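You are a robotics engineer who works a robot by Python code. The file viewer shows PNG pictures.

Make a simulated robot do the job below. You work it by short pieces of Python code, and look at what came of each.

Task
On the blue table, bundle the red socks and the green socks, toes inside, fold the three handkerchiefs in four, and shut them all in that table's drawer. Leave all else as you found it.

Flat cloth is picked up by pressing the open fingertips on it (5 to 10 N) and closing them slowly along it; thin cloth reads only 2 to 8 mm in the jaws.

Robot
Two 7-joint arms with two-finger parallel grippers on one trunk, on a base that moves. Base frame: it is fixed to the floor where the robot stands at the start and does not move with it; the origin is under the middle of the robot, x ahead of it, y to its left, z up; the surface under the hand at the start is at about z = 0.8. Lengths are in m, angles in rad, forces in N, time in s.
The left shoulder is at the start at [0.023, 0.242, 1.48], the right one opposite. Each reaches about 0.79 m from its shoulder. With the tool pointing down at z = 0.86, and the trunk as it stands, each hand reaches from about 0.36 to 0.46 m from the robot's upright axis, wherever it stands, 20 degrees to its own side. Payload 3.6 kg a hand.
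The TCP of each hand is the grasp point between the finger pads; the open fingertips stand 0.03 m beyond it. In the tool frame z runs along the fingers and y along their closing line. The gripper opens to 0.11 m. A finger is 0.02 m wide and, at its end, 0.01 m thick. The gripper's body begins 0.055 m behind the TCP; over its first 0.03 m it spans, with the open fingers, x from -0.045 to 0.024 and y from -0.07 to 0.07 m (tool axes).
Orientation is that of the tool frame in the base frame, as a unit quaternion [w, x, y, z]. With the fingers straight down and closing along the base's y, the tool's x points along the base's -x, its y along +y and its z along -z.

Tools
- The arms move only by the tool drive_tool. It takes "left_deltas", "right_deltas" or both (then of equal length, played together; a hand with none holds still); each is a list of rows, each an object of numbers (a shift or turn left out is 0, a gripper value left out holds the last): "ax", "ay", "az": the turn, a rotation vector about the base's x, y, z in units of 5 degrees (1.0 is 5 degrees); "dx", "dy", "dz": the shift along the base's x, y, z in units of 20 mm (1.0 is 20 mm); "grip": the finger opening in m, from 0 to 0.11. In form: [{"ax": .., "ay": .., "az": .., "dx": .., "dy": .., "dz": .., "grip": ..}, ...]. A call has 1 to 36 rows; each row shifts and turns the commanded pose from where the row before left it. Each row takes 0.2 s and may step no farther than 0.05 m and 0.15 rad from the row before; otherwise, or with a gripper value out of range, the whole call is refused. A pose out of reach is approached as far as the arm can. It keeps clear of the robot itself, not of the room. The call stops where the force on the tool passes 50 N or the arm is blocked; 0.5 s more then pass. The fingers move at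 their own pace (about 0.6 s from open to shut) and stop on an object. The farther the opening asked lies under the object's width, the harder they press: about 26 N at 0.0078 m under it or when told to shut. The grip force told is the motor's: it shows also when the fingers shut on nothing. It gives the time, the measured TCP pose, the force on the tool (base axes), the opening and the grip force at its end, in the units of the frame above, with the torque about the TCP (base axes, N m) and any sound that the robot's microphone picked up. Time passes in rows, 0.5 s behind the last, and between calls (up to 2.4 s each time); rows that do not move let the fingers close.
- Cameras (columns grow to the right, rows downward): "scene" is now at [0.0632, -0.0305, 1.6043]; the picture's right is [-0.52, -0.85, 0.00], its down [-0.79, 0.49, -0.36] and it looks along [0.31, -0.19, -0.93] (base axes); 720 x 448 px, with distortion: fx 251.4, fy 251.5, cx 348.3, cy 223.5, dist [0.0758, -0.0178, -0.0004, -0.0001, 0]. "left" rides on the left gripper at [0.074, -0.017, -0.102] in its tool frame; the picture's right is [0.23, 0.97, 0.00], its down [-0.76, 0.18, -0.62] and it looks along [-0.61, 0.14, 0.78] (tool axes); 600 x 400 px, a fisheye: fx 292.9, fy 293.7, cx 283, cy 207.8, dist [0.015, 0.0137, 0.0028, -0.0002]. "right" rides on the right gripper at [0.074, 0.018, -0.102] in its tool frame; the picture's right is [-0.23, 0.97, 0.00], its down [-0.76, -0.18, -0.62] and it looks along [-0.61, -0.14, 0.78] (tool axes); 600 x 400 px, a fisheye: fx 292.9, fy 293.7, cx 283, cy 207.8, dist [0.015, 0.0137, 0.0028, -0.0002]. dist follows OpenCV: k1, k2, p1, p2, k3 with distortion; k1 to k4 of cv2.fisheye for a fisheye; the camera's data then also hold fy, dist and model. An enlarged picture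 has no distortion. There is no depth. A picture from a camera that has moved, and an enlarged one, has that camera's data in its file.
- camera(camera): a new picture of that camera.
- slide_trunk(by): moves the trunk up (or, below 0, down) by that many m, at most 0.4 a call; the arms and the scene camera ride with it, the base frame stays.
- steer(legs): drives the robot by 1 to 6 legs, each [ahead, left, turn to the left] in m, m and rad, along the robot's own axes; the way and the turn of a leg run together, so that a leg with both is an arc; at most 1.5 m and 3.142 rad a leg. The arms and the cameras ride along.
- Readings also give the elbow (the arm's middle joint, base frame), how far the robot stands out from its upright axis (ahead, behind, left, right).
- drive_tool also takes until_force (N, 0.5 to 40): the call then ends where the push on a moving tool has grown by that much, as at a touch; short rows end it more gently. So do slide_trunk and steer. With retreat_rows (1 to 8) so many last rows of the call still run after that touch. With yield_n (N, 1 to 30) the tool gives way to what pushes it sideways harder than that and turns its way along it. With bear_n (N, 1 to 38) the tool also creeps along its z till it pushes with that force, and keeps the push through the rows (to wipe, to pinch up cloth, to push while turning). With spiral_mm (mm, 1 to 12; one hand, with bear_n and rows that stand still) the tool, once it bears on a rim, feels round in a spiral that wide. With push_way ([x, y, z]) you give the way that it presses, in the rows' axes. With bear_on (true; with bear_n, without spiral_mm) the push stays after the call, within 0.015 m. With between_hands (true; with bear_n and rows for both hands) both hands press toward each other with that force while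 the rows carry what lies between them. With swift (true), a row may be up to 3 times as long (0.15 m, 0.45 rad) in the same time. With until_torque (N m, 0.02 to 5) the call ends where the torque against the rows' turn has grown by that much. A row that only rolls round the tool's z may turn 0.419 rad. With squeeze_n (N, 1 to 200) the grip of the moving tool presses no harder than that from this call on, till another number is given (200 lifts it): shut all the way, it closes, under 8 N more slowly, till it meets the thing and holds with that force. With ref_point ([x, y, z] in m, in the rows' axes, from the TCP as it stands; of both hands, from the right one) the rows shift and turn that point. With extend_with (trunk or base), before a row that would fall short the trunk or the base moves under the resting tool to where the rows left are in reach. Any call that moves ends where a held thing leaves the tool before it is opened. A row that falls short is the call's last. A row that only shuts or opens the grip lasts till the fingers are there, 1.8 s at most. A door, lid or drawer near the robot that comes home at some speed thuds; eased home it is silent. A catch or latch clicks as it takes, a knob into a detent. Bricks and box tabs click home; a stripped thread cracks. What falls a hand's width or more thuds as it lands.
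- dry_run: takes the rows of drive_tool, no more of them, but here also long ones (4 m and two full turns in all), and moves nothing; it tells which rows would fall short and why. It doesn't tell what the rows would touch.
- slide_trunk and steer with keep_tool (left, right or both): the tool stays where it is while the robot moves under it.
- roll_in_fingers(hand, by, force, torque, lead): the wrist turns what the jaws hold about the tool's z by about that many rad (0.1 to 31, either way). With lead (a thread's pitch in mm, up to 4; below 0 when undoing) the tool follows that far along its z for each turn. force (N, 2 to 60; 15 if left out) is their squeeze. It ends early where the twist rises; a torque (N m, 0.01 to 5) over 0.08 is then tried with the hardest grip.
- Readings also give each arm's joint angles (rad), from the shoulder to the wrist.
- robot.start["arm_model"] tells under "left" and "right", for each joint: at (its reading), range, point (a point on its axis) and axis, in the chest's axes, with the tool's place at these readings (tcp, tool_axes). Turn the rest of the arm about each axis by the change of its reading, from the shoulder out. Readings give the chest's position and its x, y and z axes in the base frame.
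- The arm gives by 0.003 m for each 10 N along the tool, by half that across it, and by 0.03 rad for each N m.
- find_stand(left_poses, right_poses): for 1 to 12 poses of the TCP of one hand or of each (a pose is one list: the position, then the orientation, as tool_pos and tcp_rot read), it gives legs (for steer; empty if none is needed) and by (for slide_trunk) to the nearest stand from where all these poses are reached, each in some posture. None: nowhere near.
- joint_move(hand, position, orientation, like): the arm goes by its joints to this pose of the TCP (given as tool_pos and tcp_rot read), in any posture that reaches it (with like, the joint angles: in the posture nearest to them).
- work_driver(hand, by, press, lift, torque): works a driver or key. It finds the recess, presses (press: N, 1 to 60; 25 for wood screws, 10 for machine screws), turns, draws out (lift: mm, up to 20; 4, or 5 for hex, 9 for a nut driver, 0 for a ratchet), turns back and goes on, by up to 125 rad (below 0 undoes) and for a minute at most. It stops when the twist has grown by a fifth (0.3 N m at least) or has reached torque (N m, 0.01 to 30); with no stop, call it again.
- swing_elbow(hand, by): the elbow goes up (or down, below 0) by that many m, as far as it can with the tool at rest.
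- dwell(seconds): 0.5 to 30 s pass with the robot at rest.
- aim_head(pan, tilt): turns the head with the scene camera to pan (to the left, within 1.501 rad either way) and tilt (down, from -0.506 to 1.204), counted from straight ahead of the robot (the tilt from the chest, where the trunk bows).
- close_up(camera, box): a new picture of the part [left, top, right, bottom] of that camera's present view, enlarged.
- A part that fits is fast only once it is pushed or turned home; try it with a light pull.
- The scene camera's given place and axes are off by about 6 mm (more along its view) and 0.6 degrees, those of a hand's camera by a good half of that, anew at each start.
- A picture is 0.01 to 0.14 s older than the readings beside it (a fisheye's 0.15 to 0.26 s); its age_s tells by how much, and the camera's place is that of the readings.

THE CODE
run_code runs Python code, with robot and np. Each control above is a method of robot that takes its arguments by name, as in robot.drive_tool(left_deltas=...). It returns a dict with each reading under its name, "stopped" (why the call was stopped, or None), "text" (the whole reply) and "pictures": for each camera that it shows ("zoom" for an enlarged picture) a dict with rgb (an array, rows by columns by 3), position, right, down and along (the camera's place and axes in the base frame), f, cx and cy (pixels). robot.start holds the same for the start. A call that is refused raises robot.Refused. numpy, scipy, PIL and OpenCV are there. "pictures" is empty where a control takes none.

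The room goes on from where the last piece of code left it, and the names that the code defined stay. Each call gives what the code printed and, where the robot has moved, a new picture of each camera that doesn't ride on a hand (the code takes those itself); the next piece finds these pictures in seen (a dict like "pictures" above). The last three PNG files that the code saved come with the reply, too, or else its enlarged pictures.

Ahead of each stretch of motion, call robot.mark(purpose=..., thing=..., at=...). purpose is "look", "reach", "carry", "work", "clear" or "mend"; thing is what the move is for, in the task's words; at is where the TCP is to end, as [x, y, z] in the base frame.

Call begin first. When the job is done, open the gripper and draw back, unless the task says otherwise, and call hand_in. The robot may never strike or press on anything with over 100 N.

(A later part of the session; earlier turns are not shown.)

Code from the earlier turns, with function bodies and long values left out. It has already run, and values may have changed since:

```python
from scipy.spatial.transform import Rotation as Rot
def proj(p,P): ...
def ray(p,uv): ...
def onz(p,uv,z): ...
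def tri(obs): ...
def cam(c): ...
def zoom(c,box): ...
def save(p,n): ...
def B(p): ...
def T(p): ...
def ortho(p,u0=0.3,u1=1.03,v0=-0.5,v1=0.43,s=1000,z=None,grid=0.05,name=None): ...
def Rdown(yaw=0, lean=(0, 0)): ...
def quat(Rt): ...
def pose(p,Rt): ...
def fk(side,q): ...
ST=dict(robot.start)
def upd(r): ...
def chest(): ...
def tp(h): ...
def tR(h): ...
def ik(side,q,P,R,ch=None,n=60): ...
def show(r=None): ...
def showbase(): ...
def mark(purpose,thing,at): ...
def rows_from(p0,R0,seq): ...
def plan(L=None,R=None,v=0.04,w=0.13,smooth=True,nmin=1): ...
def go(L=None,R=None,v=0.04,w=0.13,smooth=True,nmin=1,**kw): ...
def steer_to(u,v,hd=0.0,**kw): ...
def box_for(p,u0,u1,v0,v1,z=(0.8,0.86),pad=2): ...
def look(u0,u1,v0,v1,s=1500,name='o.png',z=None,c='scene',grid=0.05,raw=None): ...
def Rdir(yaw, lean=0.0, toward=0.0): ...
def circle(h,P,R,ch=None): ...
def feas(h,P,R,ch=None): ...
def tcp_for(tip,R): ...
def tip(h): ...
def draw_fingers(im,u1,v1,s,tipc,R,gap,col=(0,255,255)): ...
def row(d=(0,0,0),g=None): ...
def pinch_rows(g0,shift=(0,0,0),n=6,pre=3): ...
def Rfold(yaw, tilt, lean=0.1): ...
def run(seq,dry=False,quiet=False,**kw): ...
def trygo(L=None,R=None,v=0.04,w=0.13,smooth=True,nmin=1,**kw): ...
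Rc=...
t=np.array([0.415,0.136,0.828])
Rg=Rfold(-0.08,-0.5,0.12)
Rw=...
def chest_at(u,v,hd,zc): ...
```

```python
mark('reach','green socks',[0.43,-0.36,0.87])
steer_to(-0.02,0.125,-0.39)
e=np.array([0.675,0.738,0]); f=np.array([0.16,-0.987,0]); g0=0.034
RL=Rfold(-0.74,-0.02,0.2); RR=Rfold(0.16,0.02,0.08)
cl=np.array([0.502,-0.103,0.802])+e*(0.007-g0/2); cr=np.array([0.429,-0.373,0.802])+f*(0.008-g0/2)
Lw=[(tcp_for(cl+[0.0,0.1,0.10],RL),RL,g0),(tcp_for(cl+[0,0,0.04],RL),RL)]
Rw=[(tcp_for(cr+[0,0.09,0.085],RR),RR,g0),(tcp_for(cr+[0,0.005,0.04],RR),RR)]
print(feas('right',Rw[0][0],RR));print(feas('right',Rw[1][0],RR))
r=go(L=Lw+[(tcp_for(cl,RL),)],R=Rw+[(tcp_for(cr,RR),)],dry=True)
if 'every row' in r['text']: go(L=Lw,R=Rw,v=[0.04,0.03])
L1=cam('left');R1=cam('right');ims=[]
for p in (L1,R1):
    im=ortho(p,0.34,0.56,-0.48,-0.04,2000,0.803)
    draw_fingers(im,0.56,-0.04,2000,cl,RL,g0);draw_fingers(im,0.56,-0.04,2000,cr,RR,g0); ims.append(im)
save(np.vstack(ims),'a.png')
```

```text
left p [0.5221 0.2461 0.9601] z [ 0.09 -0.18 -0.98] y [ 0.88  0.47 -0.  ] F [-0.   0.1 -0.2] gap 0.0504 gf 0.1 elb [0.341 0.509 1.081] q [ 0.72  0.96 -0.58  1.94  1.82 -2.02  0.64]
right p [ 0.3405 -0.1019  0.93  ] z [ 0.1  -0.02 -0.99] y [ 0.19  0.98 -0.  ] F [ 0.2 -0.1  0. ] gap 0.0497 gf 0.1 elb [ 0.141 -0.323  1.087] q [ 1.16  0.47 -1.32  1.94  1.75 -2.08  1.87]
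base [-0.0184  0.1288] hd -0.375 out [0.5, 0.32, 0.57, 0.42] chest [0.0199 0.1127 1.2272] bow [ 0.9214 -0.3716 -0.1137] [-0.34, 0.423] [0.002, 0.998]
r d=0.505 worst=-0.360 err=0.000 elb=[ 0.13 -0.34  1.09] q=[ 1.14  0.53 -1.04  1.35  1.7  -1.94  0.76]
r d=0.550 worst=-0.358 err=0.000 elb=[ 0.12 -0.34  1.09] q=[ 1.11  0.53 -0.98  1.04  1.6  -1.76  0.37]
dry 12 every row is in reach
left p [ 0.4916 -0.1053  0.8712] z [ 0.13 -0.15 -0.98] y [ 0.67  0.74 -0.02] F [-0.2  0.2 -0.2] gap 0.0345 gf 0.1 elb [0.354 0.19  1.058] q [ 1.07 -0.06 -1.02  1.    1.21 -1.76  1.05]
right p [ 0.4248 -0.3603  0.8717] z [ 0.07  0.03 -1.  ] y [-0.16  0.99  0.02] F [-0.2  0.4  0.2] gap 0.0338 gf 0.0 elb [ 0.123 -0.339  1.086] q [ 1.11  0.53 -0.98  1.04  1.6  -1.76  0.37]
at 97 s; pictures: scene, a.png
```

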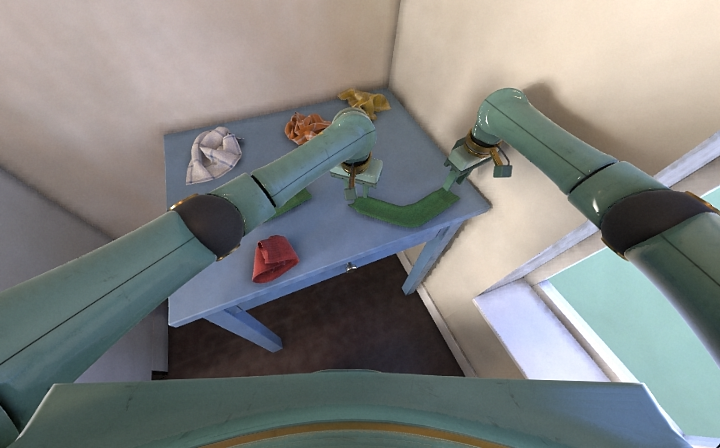

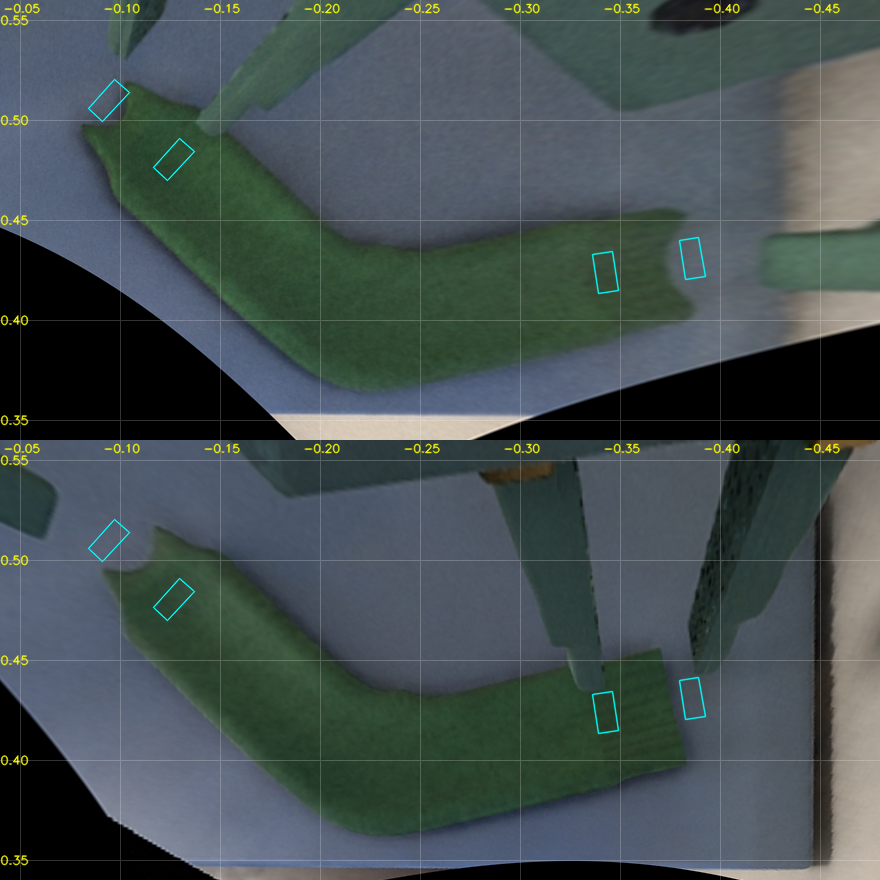

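```python
cl=cl+[-0.001,-0.001,0]; cr=cr+[-0.002,-0.002,0]
mark('reach','green socks',tcp_for(cl,RL))
go(L=[(tcp_for(cl-RL[:,2]*0.008,RL),RL)],R=[(tcp_for(cr-RR[:,2]*0.008,RR),RR)],v=0.018,quiet=True)
mark('work','green socks',tcp_for(cl,RL))
r=upd(robot.drive_tool(left_deltas=pinch_rows(g0,-0.014*e,n=5,pre=7),right_deltas=pinch_rows(g0,-0.014*f,n=5,pre=7),bear_n=7)); show(r); print(tip('left'),tip('right'))
save(zoom('left',[140,50,440,250]),'l.png'); save(zoom('right',[140,50,440,250]),'r.png')
```

```text
left p [ 0.4812 -0.118   0.8302] z [ 0.14 -0.15 -0.98] y [ 0.68  0.73 -0.02] F [1.4 1.5 7.5] gap 0.0035 gf 26.0 elb [0.338 0.172 1.052] q [ 1.04 -0.13 -1.06  0.85  1.11 -1.59  0.95]
right p [ 0.4215 -0.3536  0.8322] z [ 0.08  0.03 -1.  ] y [-0.16  0.99  0.02] F [ 0.8 -1.6  7.5] gap 0.0035 gf 25.9 elb [ 0.123 -0.328  1.069] q [ 1.05  0.5  -0.98  0.98  1.52 -1.65  0.3 ]
[ 0.4853 -0.1226  0.8008] [ 0.424  -0.3526  0.8023]
at 101 s; pictures: scene, l.png, r.png
```

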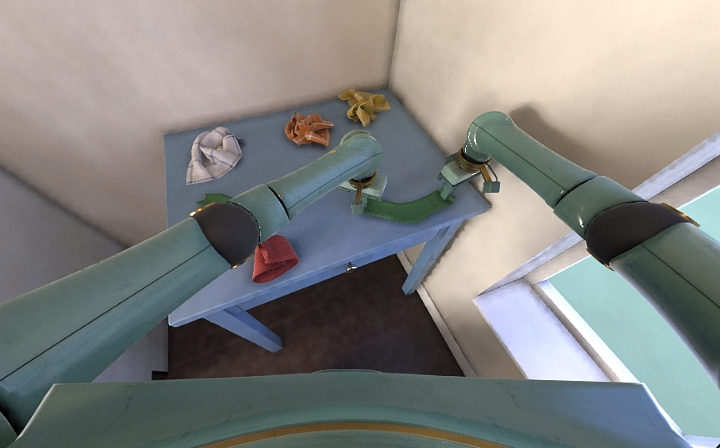

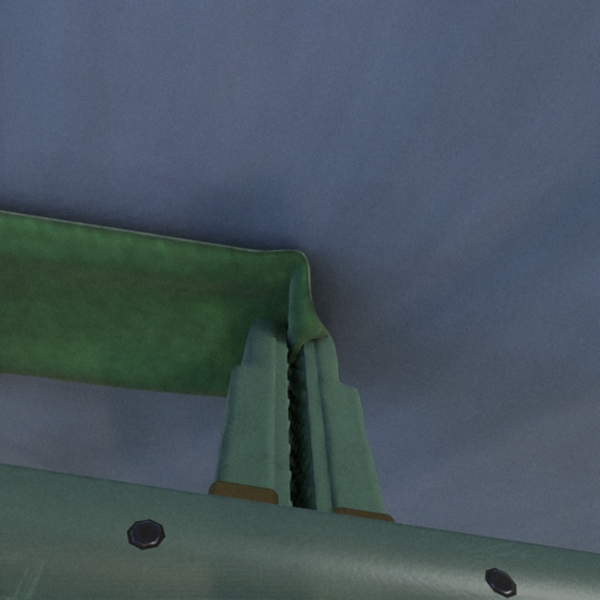

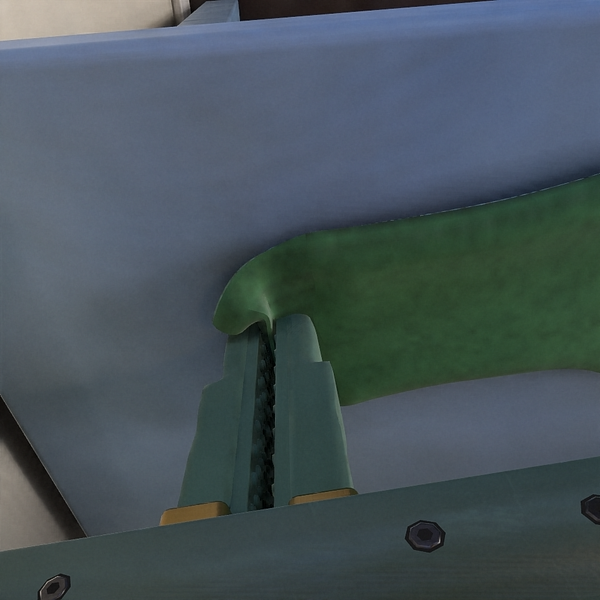

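```python
PL0,PR0=tp('left'),tp('right'); RL0,RR0=tR('left'),tR('right')
DL=np.array([0.161,0.378,0]); DR=np.array([0.161,0.385,0]); up=np.array([0,0,0.08])
mark('carry','green socks',PL0+DL)
go(L=[(PL0+up+[0.01,0.025,0],None,0)],R=[(PR0+up+[0.01,0.03,0],None,0)],v=0.025)
save(cam('right'),'r.png')
if min(ST['left_finger_gap'],ST['right_finger_gap'])>0.002:
    steer_to(0.10,0.12,0)
    up=np.array([-0.02,0,0.065])
    trygo(L=[(PL0+DL+up,RL0)],R=[(PR0+DR+up,RR0)],v=0.03,w=0.06)
L1=cam('left');R1=cam('right'); save(L1,'l.png'); save(R1,'r.png')
ZS=look(0.48,0.74,-0.06,0.36,2000,'a.png',z=0.805)
```

```text
left p [ 0.4912 -0.0937  0.9076] z [ 0.13 -0.15 -0.98] y [ 0.68  0.73 -0.02] F [ 0.3 -0.3  0.1] gap 0.0035 gf 26.0 elb [0.362 0.203 1.058] q [ 1.07 -0.02 -0.97  1.16  1.29 -1.93  1.14]
right p [ 0.4318 -0.3227  0.909 ] z [ 0.08  0.04 -1.  ] y [-0.16  0.99  0.02] F [ 0.2 -0.  -0.1] gap 0.0035 gf 25.8 elb [ 0.126 -0.34   1.094] q [ 1.14  0.53 -0.99  1.2   1.67 -1.89  0.57]
left p [0.6568 0.0945 0.9076] z [ 0.18 -0.09 -0.98] y [ 0.37  0.93 -0.02] F [-0.1  0.3  0.1] gap 0.0035 gf 26.4 elb [0.429 0.324 1.058] q [ 1.07 -0.02 -0.97  1.16  1.29 -1.93  1.14]
right p [ 0.6839 -0.1401  0.9086] z [ 0.06  0.06 -1.  ] y [-0.5   0.86  0.02] F [ 0.1  0.2 -0.1] gap 0.0035 gf 25.5 elb [ 0.406 -0.266  1.094] q [ 1.14  0.53 -1.    1.2   1.67 -1.89  0.57]
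base [0.1021 0.1134] hd -0.013 out [0.63, 0.3, 0.31, 0.46] chest [0.1429 0.1159 1.2271] bow [ 0.9933 -0.0131 -0.1141] [-0.34, 0.423] [0.002, 0.998]
dry 8 every row is in reach
left p [0.6219 0.2603 0.8958] z [ 0.14 -0.15 -0.98] y [ 0.67  0.74 -0.02] F [ 0.  -0.1  0. ] gap 0.0035 gf 25.6 elb [0.381 0.477 1.032] q [ 0.88  0.48 -0.85  1.61  1.51 -1.96  0.7 ]
right p [0.5622 0.0317 0.8973] z [ 0.08  0.03 -1.  ] y [-0.17  0.99  0.02] F [0.1 0.  0.1] gap 0.0035 gf 26.5 elb [ 0.409 -0.229  1.067] q [ 1.09  0.41 -1.25  1.71  1.64 -1.99  1.65]
at 108 s; pictures: scene, l.png, r.png, a.png
```

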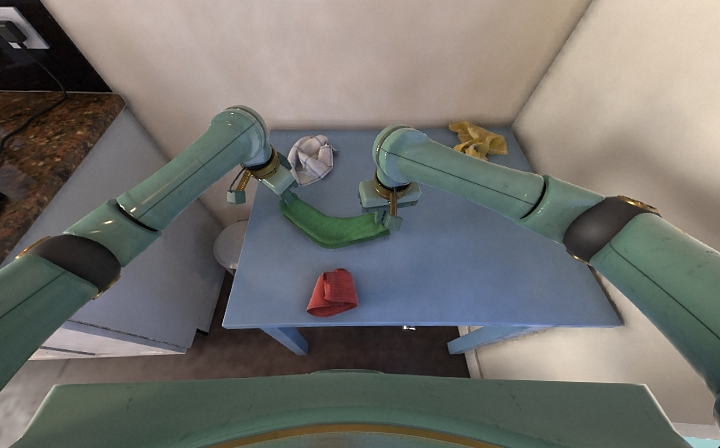

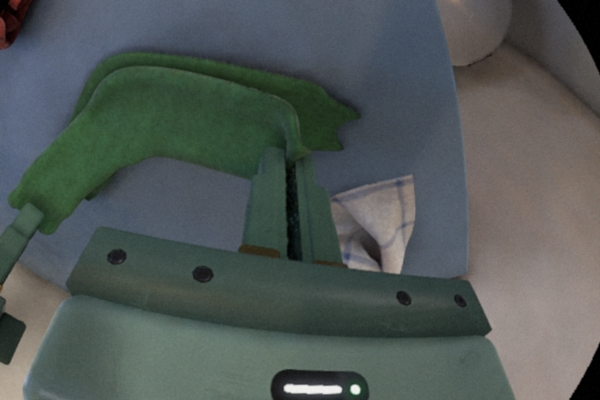

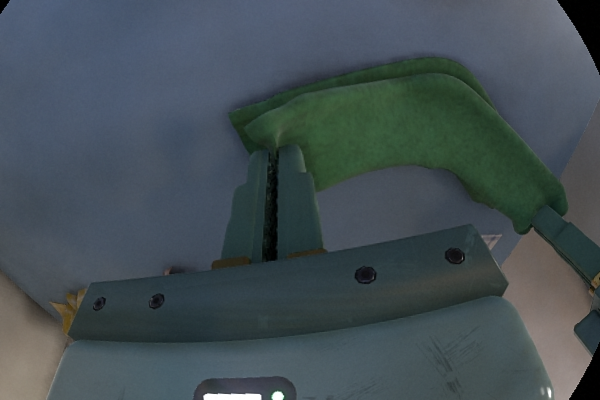

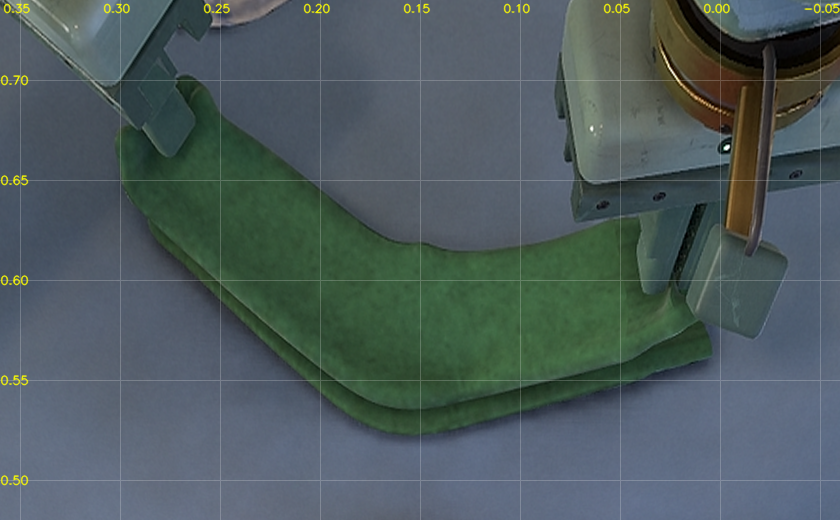

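```python
tl=PL0+0.03*RL0[:,2]+DL; tr=PR0+0.03*RR0[:,2]+DR; tl[2]=tr[2]=0.814
RLa=Rfold(-0.74,-0.55,0.15); RRa=Rfold(0.16,0.55,0.08)
RLh=Rfold(-0.74,-0.3,0.18); RRh=Rfold(0.16,0.3,0.08)
Lw=[(tcp_for(tl+[-0.014,0,0.025],RLh),RLh),(tcp_for(tl+e*0.003,RLa),RLa)]
Rw=[(tcp_for(tr+[-0.014,0,0.025],RRh),RRh),(tcp_for(tr+f*0.003,RRa),RRa)]
print(feas('right',Rw[1][0],RRa))
mark('carry','green socks',Lw[1][0])
r=trygo(L=Lw,R=Rw,v=[0.015,0.01],w=0.1)
save(cam('left'),'l.png'); save(cam('right'),'r.png')
ZS=look(0.48,0.74,-0.06,0.36,2000,'a.png',z=0.805)
```

```text
r d=0.484 worst=-0.284 err=0.000 elb=[ 0.35 -0.26  1.02] q=[ 0.81  0.5  -0.94  1.47  1.69 -1.47  0.92]
dry 7 every row is in reach
left p [0.6552 0.2722 0.839 ] z [-0.24 -0.48 -0.84] y [ 0.58  0.63 -0.52] F [-0.  -0.2  0. ] gap 0.0032 gf 26.2 elb [0.42  0.416 1.052] q [ 1.02  0.26 -0.7   0.75  1.87 -1.94  0.16]
right p [0.5861 0.0126 0.8401] z [-0.    0.53 -0.85] y [-0.13  0.84  0.53] F [0.1 0.2 0.4] gap 0.0032 gf 26.1 elb [ 0.353 -0.258  1.017] q [ 0.81  0.5  -0.94  1.48  1.69 -1.47  0.92]
at 111 s; pictures: scene, l.png, r.png, a.png
```

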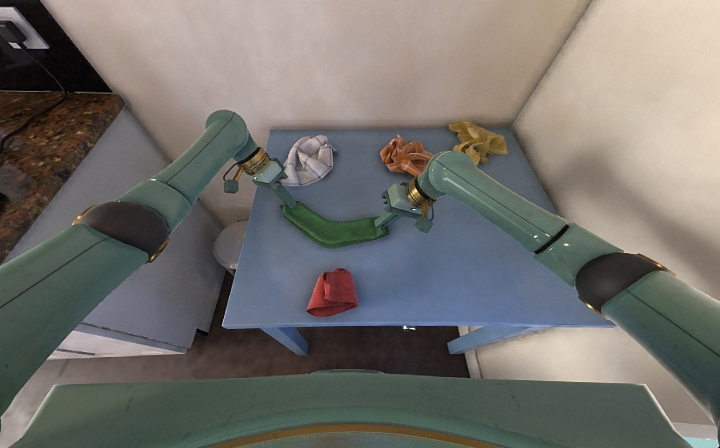

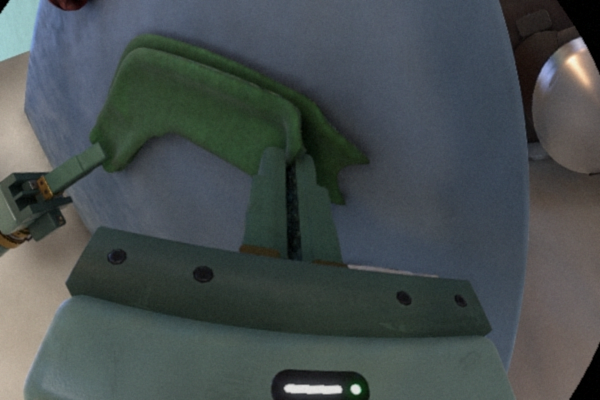

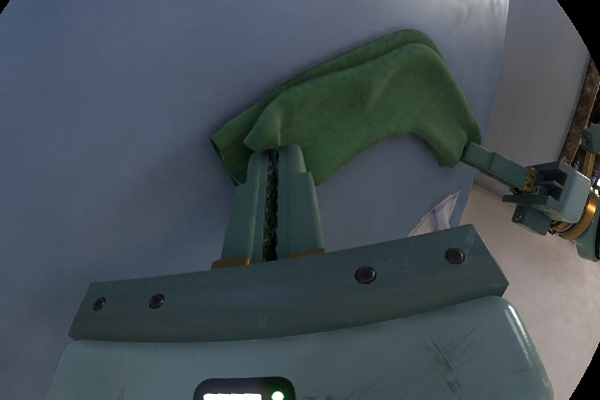

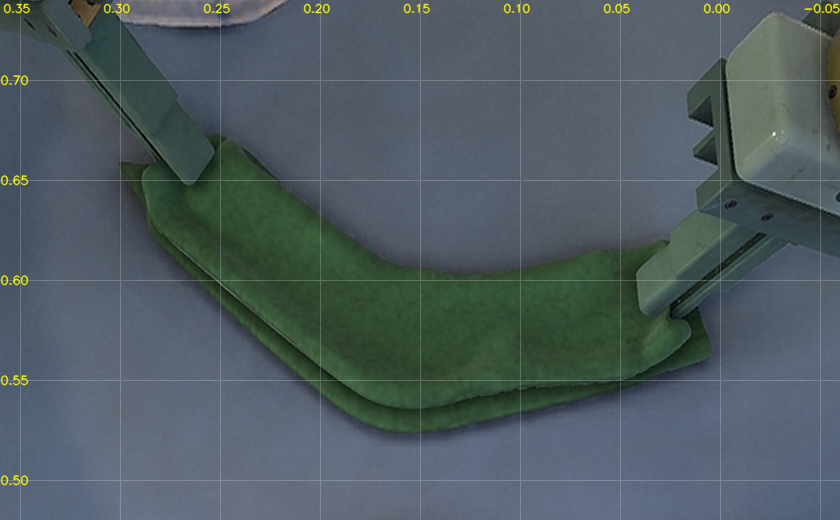

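```python
mark('clear','green socks',[0.655,0.275,0.87])
tl=tip('left')+[-0.004,0,0]; tr=tip('right')+[-0.004,0,0]
RL=Rfold(-0.74,-0.06,0.12)
Lw=[(tcp_for(tl,RLa),),(tcp_for(tl+e*0.002+[0,0,0.003],RLa),RLa,0.014),(None,),(tcp_for(tl+e*0.025+[0,0,0.012],RLa),),(tcp_for(tl+e*0.03+[0,0,0.035],RLh),RLh,0.036),(tcp_for(tl+e*0.012+[0,0,0.04],RL),RL)]
Rw=[(tcp_for(tr,RRa),),(tcp_for(tr+f*0.002+[0,0,0.003],RRa),RRa,0.014),(None,),(tcp_for(tr+f*0.025+[0,0,0.012],RRa),),(tcp_for(tr+f*0.045+[0,0,0.04],RRh),RRh,0.036),(tcp_for(tr+f*0.10+[-0.01,0,0.08],RRh),Rfold(0.16,0.15,0.08))]
r=trygo(L=Lw,R=Rw,v=[0.01,0.01,0.01,0.015,0.03,0.04])
L1=cam('left'); im=ortho(L1,0.48,0.74,-0.06,0.36,2000,0.806,name='b.png')
ZS=look(0.48,0.74,-0.06,0.36,2000,'a.png',z=0.806)
```

```text
dry 9 every row is in reach
left p [0.6511 0.2705 0.8834] z [ 0.05 -0.13 -0.99] y [ 0.67  0.74 -0.06] F [ 0.6 -0.2 -0.2] gap 0.0363 gf 0.1 elb [0.403 0.458 1.046] q [ 0.98  0.41 -0.88  1.36  1.57 -1.96  0.59]
right p [ 0.5872 -0.0786  0.9233] z [ 0.06  0.16 -0.99] y [-0.15  0.98  0.15] F [ 0.2  0.3 -0.1] gap 0.0363 gf 0.1 elb [ 0.37  -0.311  1.085] q [ 1.05  0.7  -1.06  1.74  1.77 -1.88  1.32]
at 113 s; pictures: scene, b.png, a.png
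```

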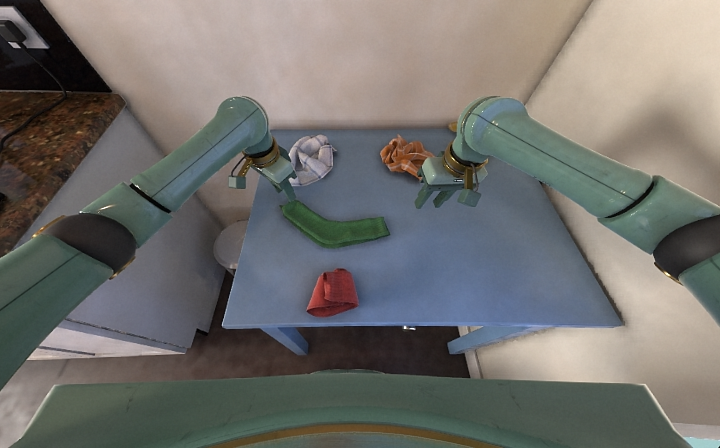

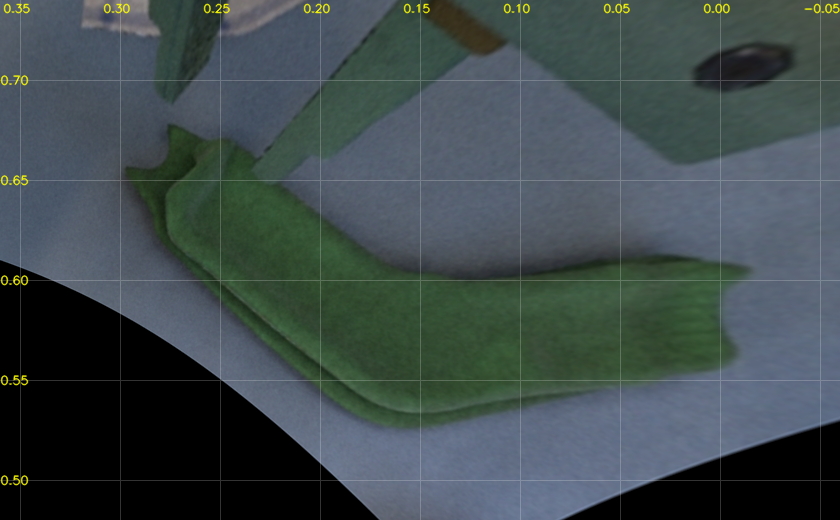

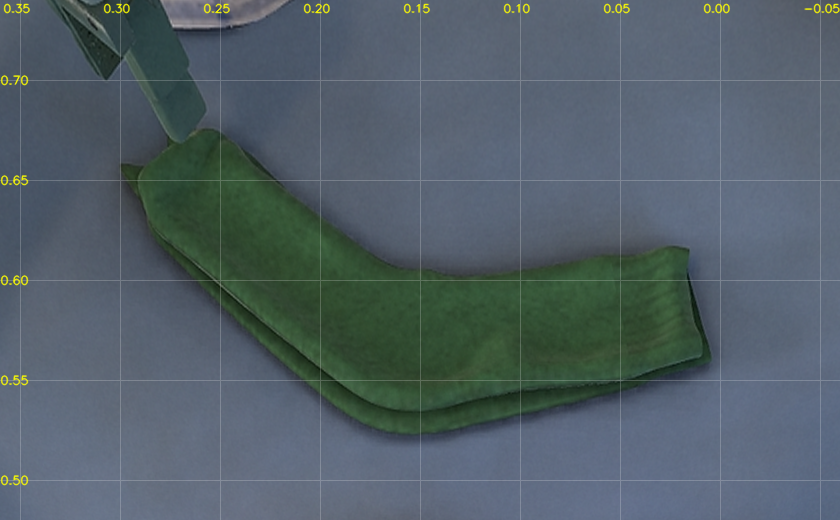

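```python
N=np.array([0.657,0.278,0.803]); g0=0.041
c=N+e*(0.008-g0/2)
mark('reach','green socks',tcp_for(c,RL))
go(L=[(tcp_for(c+[0,0,0.012],RL),RL,g0)],v=0.02,quiet=True)
mark('work','green socks',tcp_for([0.58,0.19,0.82],RL))
r=upd(robot.drive_tool(left_deltas=pinch_rows(g0,-0.016*e,n=6,pre=7),bear_n=7)); show(r); print(tip('left'))
save(zoom('left',[140,50,440,250]),'l.png')
t0=tip('left')
if ST['left_finger_gap']>0.0035:
    R1_=Rfold(-0.72,0.15); R2_=Rfold(-0.66,0.45); R3_=Rfold(-0.6,0.75)
    t=np.array([0.580,0.190,0.820])
    Lw=[(tcp_for(t0-e*0.012+[0,0,0.028],R1_),R1_),(tcp_for(t0-e*0.045+[0,0,0.045],R2_),R2_),(tcp_for(t+e*0.01+[0,0,0.016],R3_),R3_),(tcp_for(t,R3_),R3_)]
    r=go(L=Lw+[(tcp_for(t-e*0.03+[0,0,0.02],R3_),)],v=0.018,w=0.11,dry=True)
    if 'every row' in r['text']: go(L=Lw,v=0.018,w=0.11)
save(zoom('left',[100,30,480,280]),'r.png')
```

```text
left p [0.6369 0.2582 0.8309] z [ 0.05 -0.13 -0.99] y [ 0.67  0.74 -0.06] F [1.6 1.4 6.9] gap 0.0044 gf 24.5 elb [0.389 0.447 1.024] q [ 0.89  0.37 -0.9   1.32  1.43 -1.82  0.51]
right p [ 0.5865 -0.0792  0.9235] z [ 0.06  0.16 -0.99] y [-0.15  0.98  0.14] F [0.2 0.1 0. ] gap 0.0363 gf 0.2 elb [ 0.369 -0.311  1.085] q [ 1.05  0.7  -1.06  1.74  1.77 -1.88  1.32]
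[0.6385 0.2545 0.8012]
dry 13 every row is in reach
left p [0.5652 0.1751 0.8389] z [ 0.46  0.5  -0.73] y [0.42 0.6  0.68] F [-0.2  0.1 -0.3] gap 0.0039 gf 24.4 elb [0.375 0.35  0.991] q [ 0.82  0.08 -1.31  1.47  1.03 -2.54  1.5 ]
right p [ 0.5868 -0.0794  0.9233] z [ 0.06  0.16 -0.99] y [-0.15  0.98  0.14] F [-0.1 -0.  -0.1] gap 0.0363 gf 0.1 elb [ 0.369 -0.311  1.085] q [ 1.05  0.7  -1.06  1.74  1.77 -1.88  1.32]
at 120 s; pictures: scene, l.png, r.png
```

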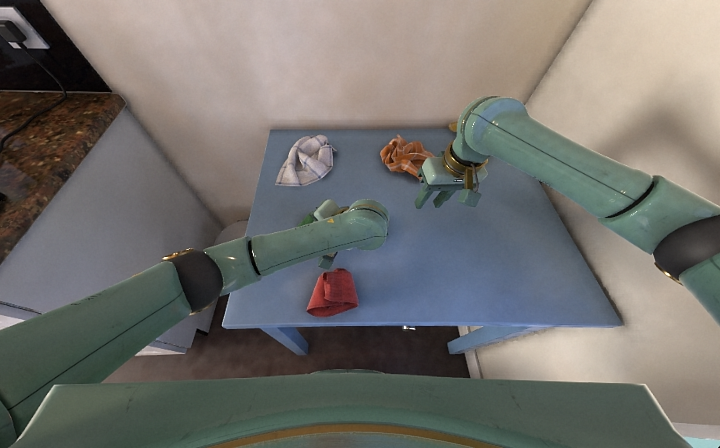

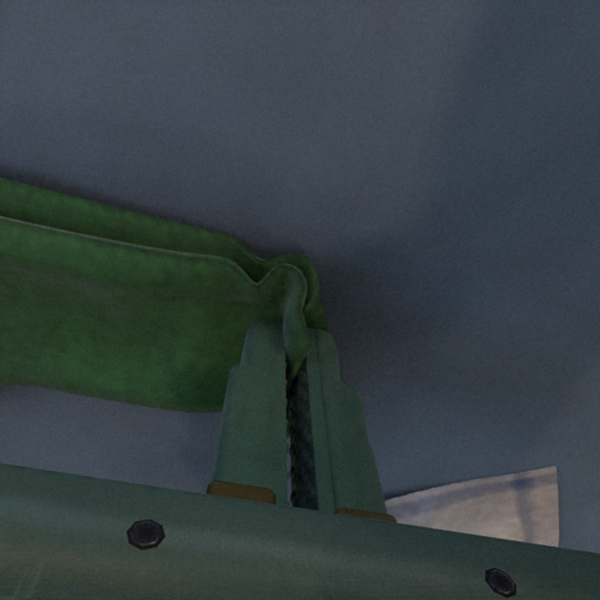

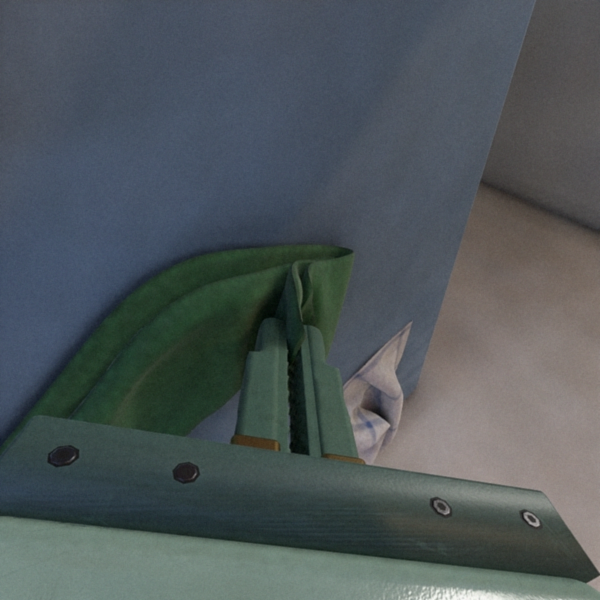

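```python
mark('clear','green socks',[0.605,0.22,0.88])
t=tip('left'); d=np.array([-0.565,-0.825,0])
RL=Rfold(-0.68,-0.15,0.1); R4=Rfold(-0.6,0.55)
Lw=[(tcp_for(t+d*0.002+[0,0,0.004],R3_),R3_,0.016),(tcp_for(t+d*0.004+[0,0,0.006],R3_),),(tcp_for(t+d*0.028+[0,0,0.018],R3_),),(tcp_for(t+d*0.03+[0,0,0.045],R4),R4,0.038),(tcp_for([0.602,0.218,0.865],RL),RL)]
r=trygo(L=Lw,v=[0.01,0.002,0.015,0.03,0.04])
L1=cam('left'); im=ortho(L1,0.48,0.70,-0.02,0.30,2400,0.81,name='b.png')
ZS=look(0.48,0.70,-0.02,0.30,2400,'a.png',z=0.81)
```

```text
dry 13 every row is in reach
left p [0.6028 0.2232 0.8945] z [-0.01 -0.18 -0.98] y [ 0.62  0.77 -0.15] F [ 0.   0.  -0.1] gap 0.038 gf 0.0 elb [0.377 0.417 1.001] q [ 0.79  0.26 -0.64  1.54  1.61 -2.31  0.9 ]
right p [ 0.5867 -0.0795  0.9233] z [ 0.06  0.16 -0.99] y [-0.15  0.98  0.14] F [ 0.1  0.4 -0.1] gap 0.0363 gf 0.0 elb [ 0.369 -0.311  1.085] q [ 1.05  0.7  -1.06  1.74  1.77 -1.88  1.32]
at 123 s; pictures: scene, b.png, a.png
```

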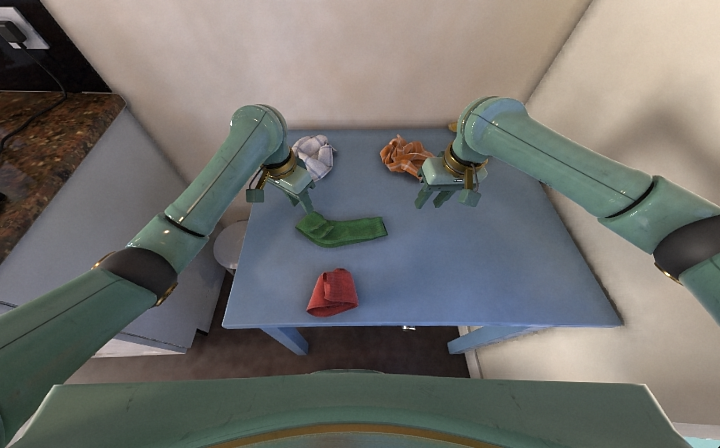

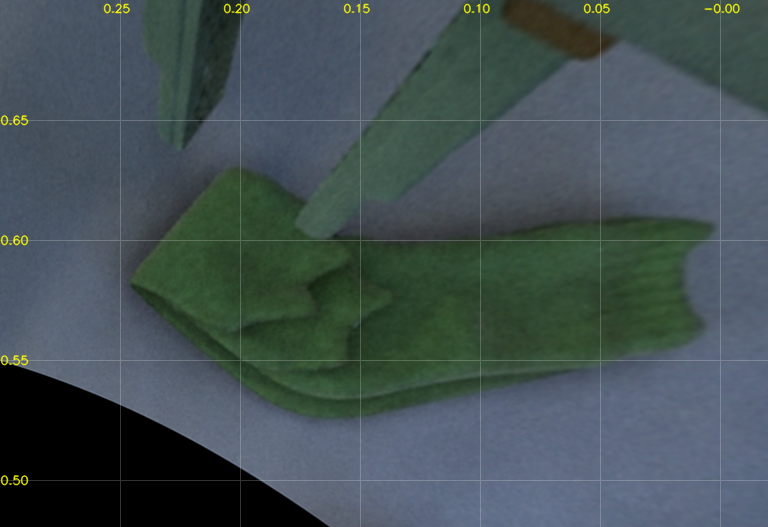

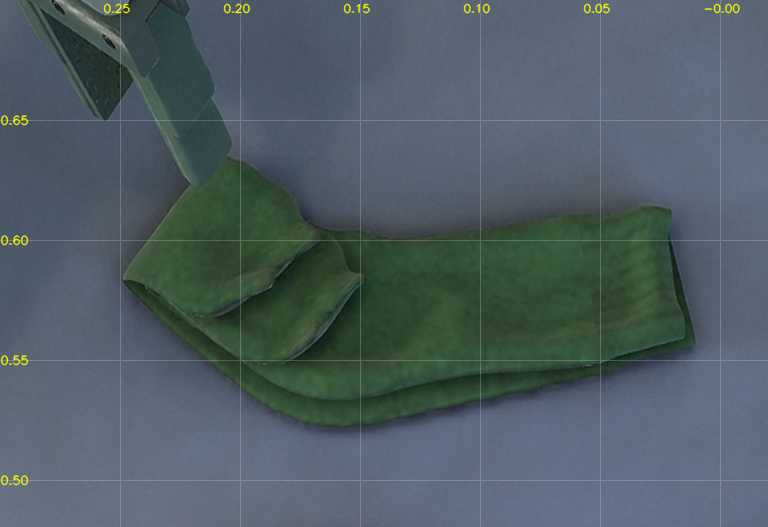

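```python
e2=np.array([0.655,0.756,0]); g0=0.036; RL=Rfold(-0.71,-0.15,0.08)
c=np.array([0.606,0.224,0.804])+e2*(0.009-g0/2)
mark('reach','green socks',tcp_for(c,RL))
go(L=[(tcp_for(c+[0,0,0.014],RL),RL,g0)],v=0.02,quiet=True)
mark('work','green socks',tcp_for([0.57,0.105,0.825],RL))
r=upd(robot.drive_tool(left_deltas=pinch_rows(g0,-0.013*e2,n=5,pre=8),bear_n=8)); show(r); print(tip('left'))
save(zoom('left',[140,50,440,250]),'l.png')
t0=tip('left')
Ra=Rfold(-0.6,0.1,0.08); Rb=Rfold(-0.4,0.4,0.1); Rc=Rfold(-0.2,0.65,0.1)
Lw=[(tcp_for(t0-e2*0.008+[0,0,0.032],Ra),Ra),(tcp_for([0.575,0.160,0.858],Rb),Rb),(tcp_for([0.571,0.122,0.846],Rc),Rc),(tcp_for([0.571,0.112,0.824],Rc),Rc)]
pr=tp('right'); Rw=[(pr+[0.005,-0.015,0],),(pr+[0.015,-0.04,0],),(pr+[0.025,-0.06,0],),(pr+[0.03,-0.07,0],)]
print(feas('right',Rw[-1][0],tR('right')))
r=go(L=Lw+[(tcp_for([0.568,0.085,0.84],Rc),)],R=Rw+[(None,)],v=0.018,w=0.11,dry=True)
```

```text
left p [0.5935 0.2103 0.8334] z [-0.04 -0.16 -0.99] y [ 0.64  0.75 -0.15] F [1.7 1.9 7.8] gap 0.0083 gf 5.0 elb [0.362 0.4   0.984] q [ 0.72  0.2  -0.67  1.41  1.41 -2.13  0.7 ]
right p [ 0.5865 -0.079   0.9234] z [ 0.06  0.16 -0.99] y [-0.15  0.98  0.15] F [0.2 0.3 0. ] gap 0.0363 gf 0.0 elb [ 0.369 -0.311  1.085] q [ 1.05  0.7  -1.06  1.74  1.77 -1.88  1.32]
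[0.5922 0.2054 0.8038]
r d=0.464 worst=-0.345 err=0.000 elb=[ 0.36 -0.33  1.09] q=[ 1.04  0.77 -0.98  1.58  1.81 -1.85  1.08]
dry 14 every row is in reach
at 128 s; pictures: scene, l.png
```

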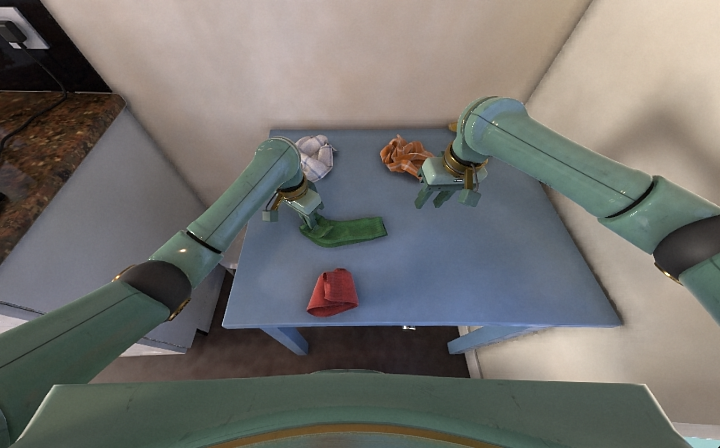

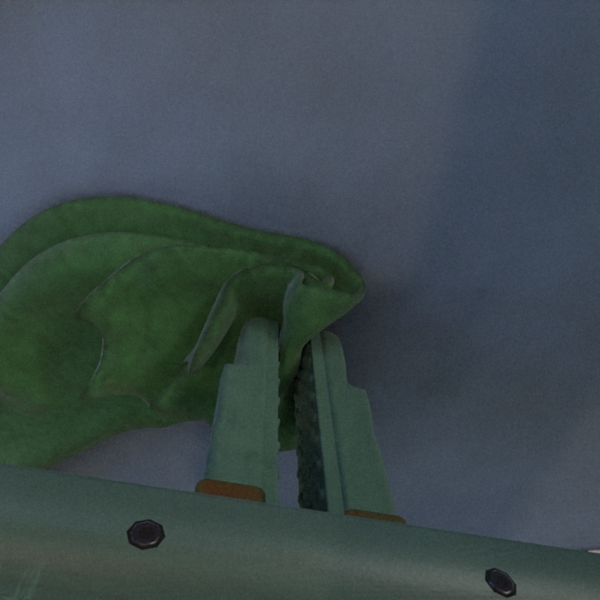

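```python
Lw[0]=(Lw[0][0],Lw[0][1],0.0)
go(L=Lw,R=Rw,v=0.016,w=0.11)
save(zoom('left',[100,30,480,280]),'l.png'); save(zoom('right',[380,20,600,200]),'r.png')
```

```text
left p [0.5633 0.0936 0.8451] z [ 0.21  0.57 -0.79] y [0.16 0.78 0.6 ] F [0.2 0.5 0.8] gap 0.0076 gf 2.5 elb [0.366 0.228 1.022] q [ 0.85 -0.34 -1.08  0.92  1.01 -2.58  1.76]
right p [ 0.6165 -0.1491  0.9234] z [ 0.06  0.16 -0.99] y [-0.15  0.98  0.15] F [-0.   0.1  0.2] gap 0.0363 gf 0.0 elb [ 0.358 -0.33   1.096] q [ 1.05  0.78 -0.99  1.58  1.81 -1.85  1.08]
at 135 s; pictures: scene, l.png, r.png
```

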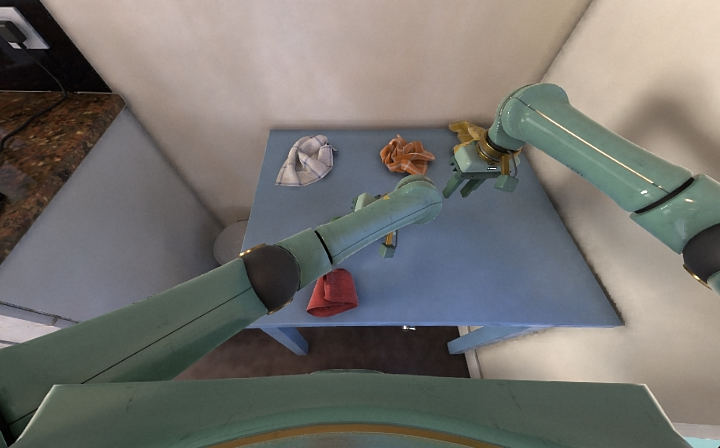

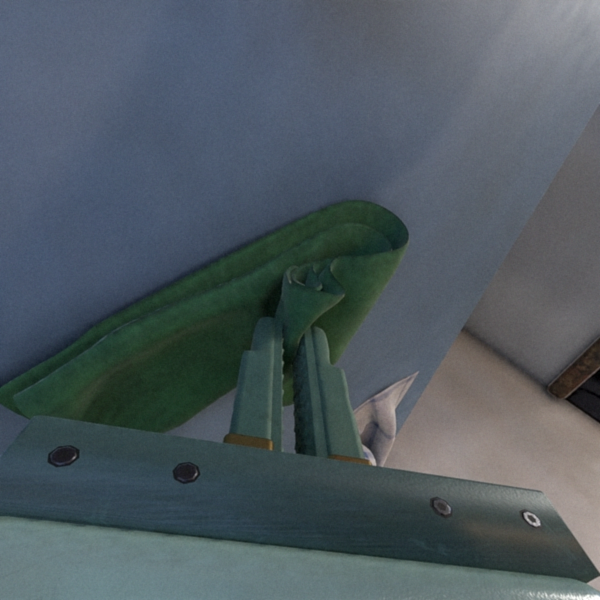

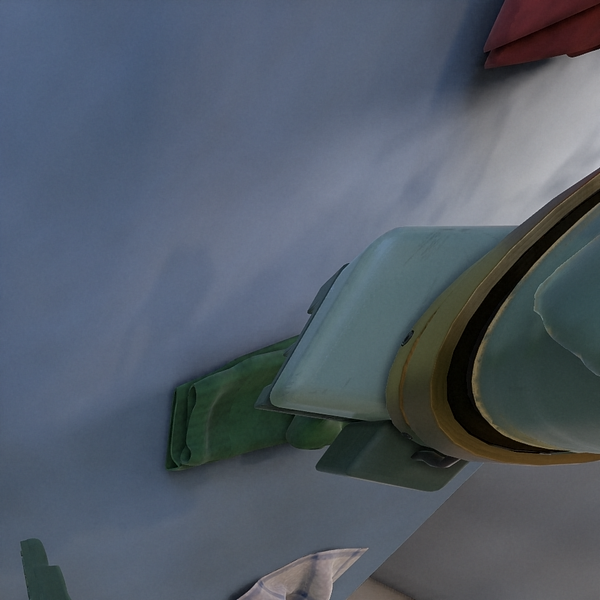

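```python
mark('clear','green socks',[0.585,0.03,0.88])
t=tip('left'); d=np.array([-0.1,-0.99,0]); Rg=Rfold(-0.15,0.5,0.1); RL=Rfold(0.14,0.05,0.1)
Lw=[(tcp_for(t+d*0.002+[0,0,0.004],Rc),Rc,0.022),(tcp_for(t+d*0.004+[0,0,0.006],Rc),),(tcp_for(t+d*0.026+[0,0,0.02],Rg),Rg),(tcp_for(t+d*0.045+[0.005,0,0.04],Rg),Rfold(0,0.3,0.1),0.04),(tcp_for([0.583,0.028,0.855],RL),RL)]
r=trygo(L=Lw,v=[0.01,0.002,0.015,0.03,0.04])
L1=cam('left'); im=ortho(L1,0.48,0.70,-0.06,0.26,2400,0.806,name='b.png')
save(zoom('right',[380,20,600,200]),'r.png'); save(zoom('left',[100,30,520,310]),'l.png')
```

```text
dry 10 every row is in reach
left p [0.5801 0.0261 0.8845] z [ 0.09  0.06 -0.99] y [-0.14  0.99  0.05] F [-0.1  0.2  0.2] gap 0.0405 gf 0.1 elb [0.397 0.251 1.044] q [ 0.97 -0.26 -0.99  1.07  1.24 -2.2   1.92]
right p [ 0.6168 -0.149   0.9235] z [ 0.06  0.16 -0.99] y [-0.15  0.98  0.15] F [ 0.  -0.1  0.2] gap 0.0363 gf 0.1 elb [ 0.358 -0.33   1.096] q [ 1.05  0.78 -0.99  1.58  1.81 -1.85  1.08]
at 137 s; pictures: scene, b.png, r.png, l.png
```

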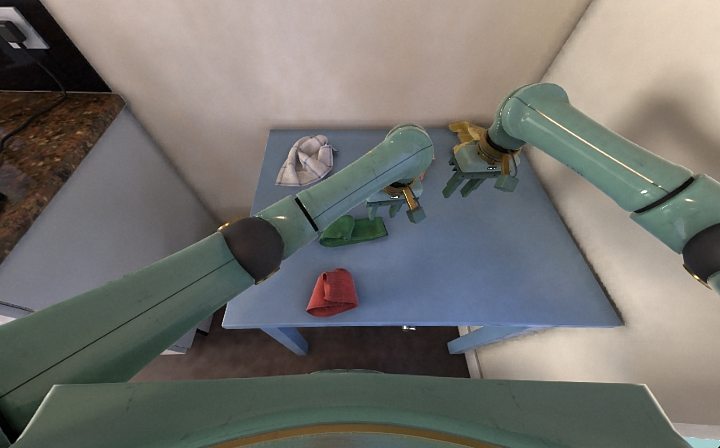

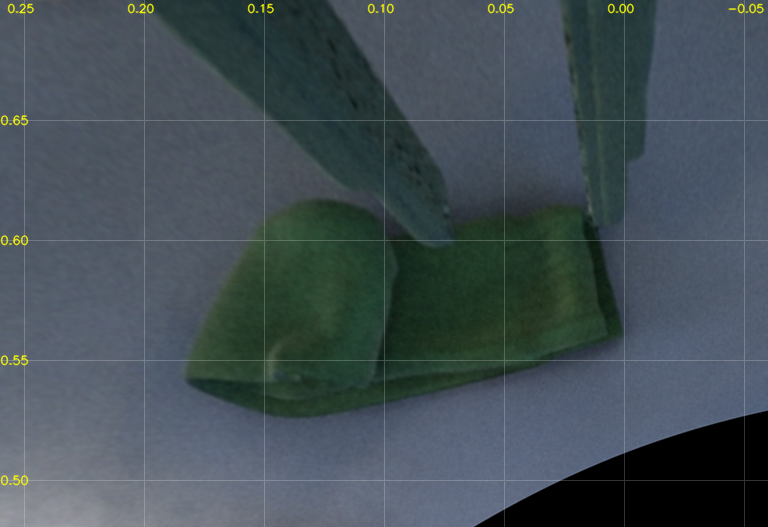

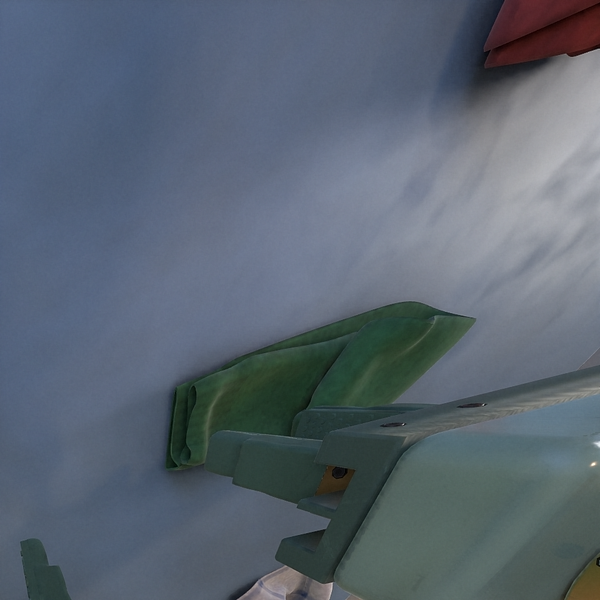

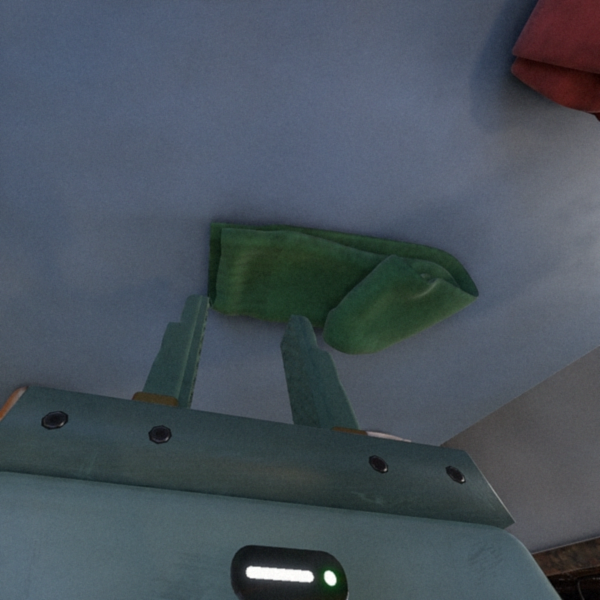

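```python
yaw=0.18; RL=Rfold(yaw,0.07,0.08); y=Rdown(yaw)[:,1]; g0=0.034
c=np.array([0.585,0.008,0.803])+y*(-0.008+g0/2)
mark('reach','green socks',tcp_for(c,RL))
go(L=[(tcp_for(c+[0,0,0.012],RL),RL,g0)],v=0.02,quiet=True)
mark('work','green socks',[0.575,0.15,0.855])
r=upd(robot.drive_tool(left_deltas=pinch_rows(g0,0.010*y,n=5,pre=7),bear_n=7)); show(r); print(tip('left'))
save(zoom('left',[140,50,440,250]),'l.png')
t0=tip('left')
if ST['left_finger_gap']>0.0035:
    Ra=Rfold(0.12,-0.1,0.08); Rb=Rfold(0.03,-0.4,0.08); Rc=Rfold(-0.1,-0.7,0.08)
    Lw=[(tcp_for(t0+y*0.012+[0,0,0.032],Ra),Ra),(tcp_for([0.578,0.080,0.860],Rb),Rb),(tcp_for([0.576,0.120,0.850],Rc),Rc),(tcp_for([0.577,0.140,0.830],Rc),Rc)]
    trygo(L=Lw,v=0.018,w=0.11)
save(zoom('left',[100,30,480,280]),'r.png')
ZS=look(0.48,0.70,-0.02,0.30,2400,'a.png',z=0.81)
```

```text
left p [0.5808 0.0248 0.831 ] z [ 0.06  0.08 -0.99] y [-0.17  0.98  0.07] F [ 1.5 -0.6  7.4] gap 0.0037 gf 26.2 elb [0.391 0.238 1.044] q [ 0.96 -0.3  -1.03  0.86  1.11 -1.96  1.78]
right p [ 0.6164 -0.1491  0.9238] z [ 0.06  0.16 -0.99] y [-0.15  0.98  0.15] F [ 0.2 -0.1  0. ] gap 0.0363 gf 0.1 elb [ 0.358 -0.33   1.096] q [ 1.05  0.78 -0.99  1.58  1.81 -1.85  1.08]
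[0.5827 0.0272 0.8012]
dry 12 every row is in reach
left p [0.5767 0.161  0.8502] z [ 0.02 -0.65 -0.76] y [ 0.08  0.76 -0.64] F [-0.3 -0.3  0.4] gap 0.0037 gf 26.1 elb [0.325 0.431 0.965] q [ 0.58  0.29 -0.6   1.53  1.55 -1.61  0.99]
right p [ 0.6167 -0.1488  0.9237] z [ 0.06  0.16 -0.99] y [-0.15  0.98  0.15] F [-0.  -0.1  0.2] gap 0.0363 gf 0.0 elb [ 0.358 -0.33   1.096] q [ 1.05  0.78 -0.99  1.58  1.81 -1.85  1.08]
at 144 s; pictures: scene, l.png, r.png, a.png
```

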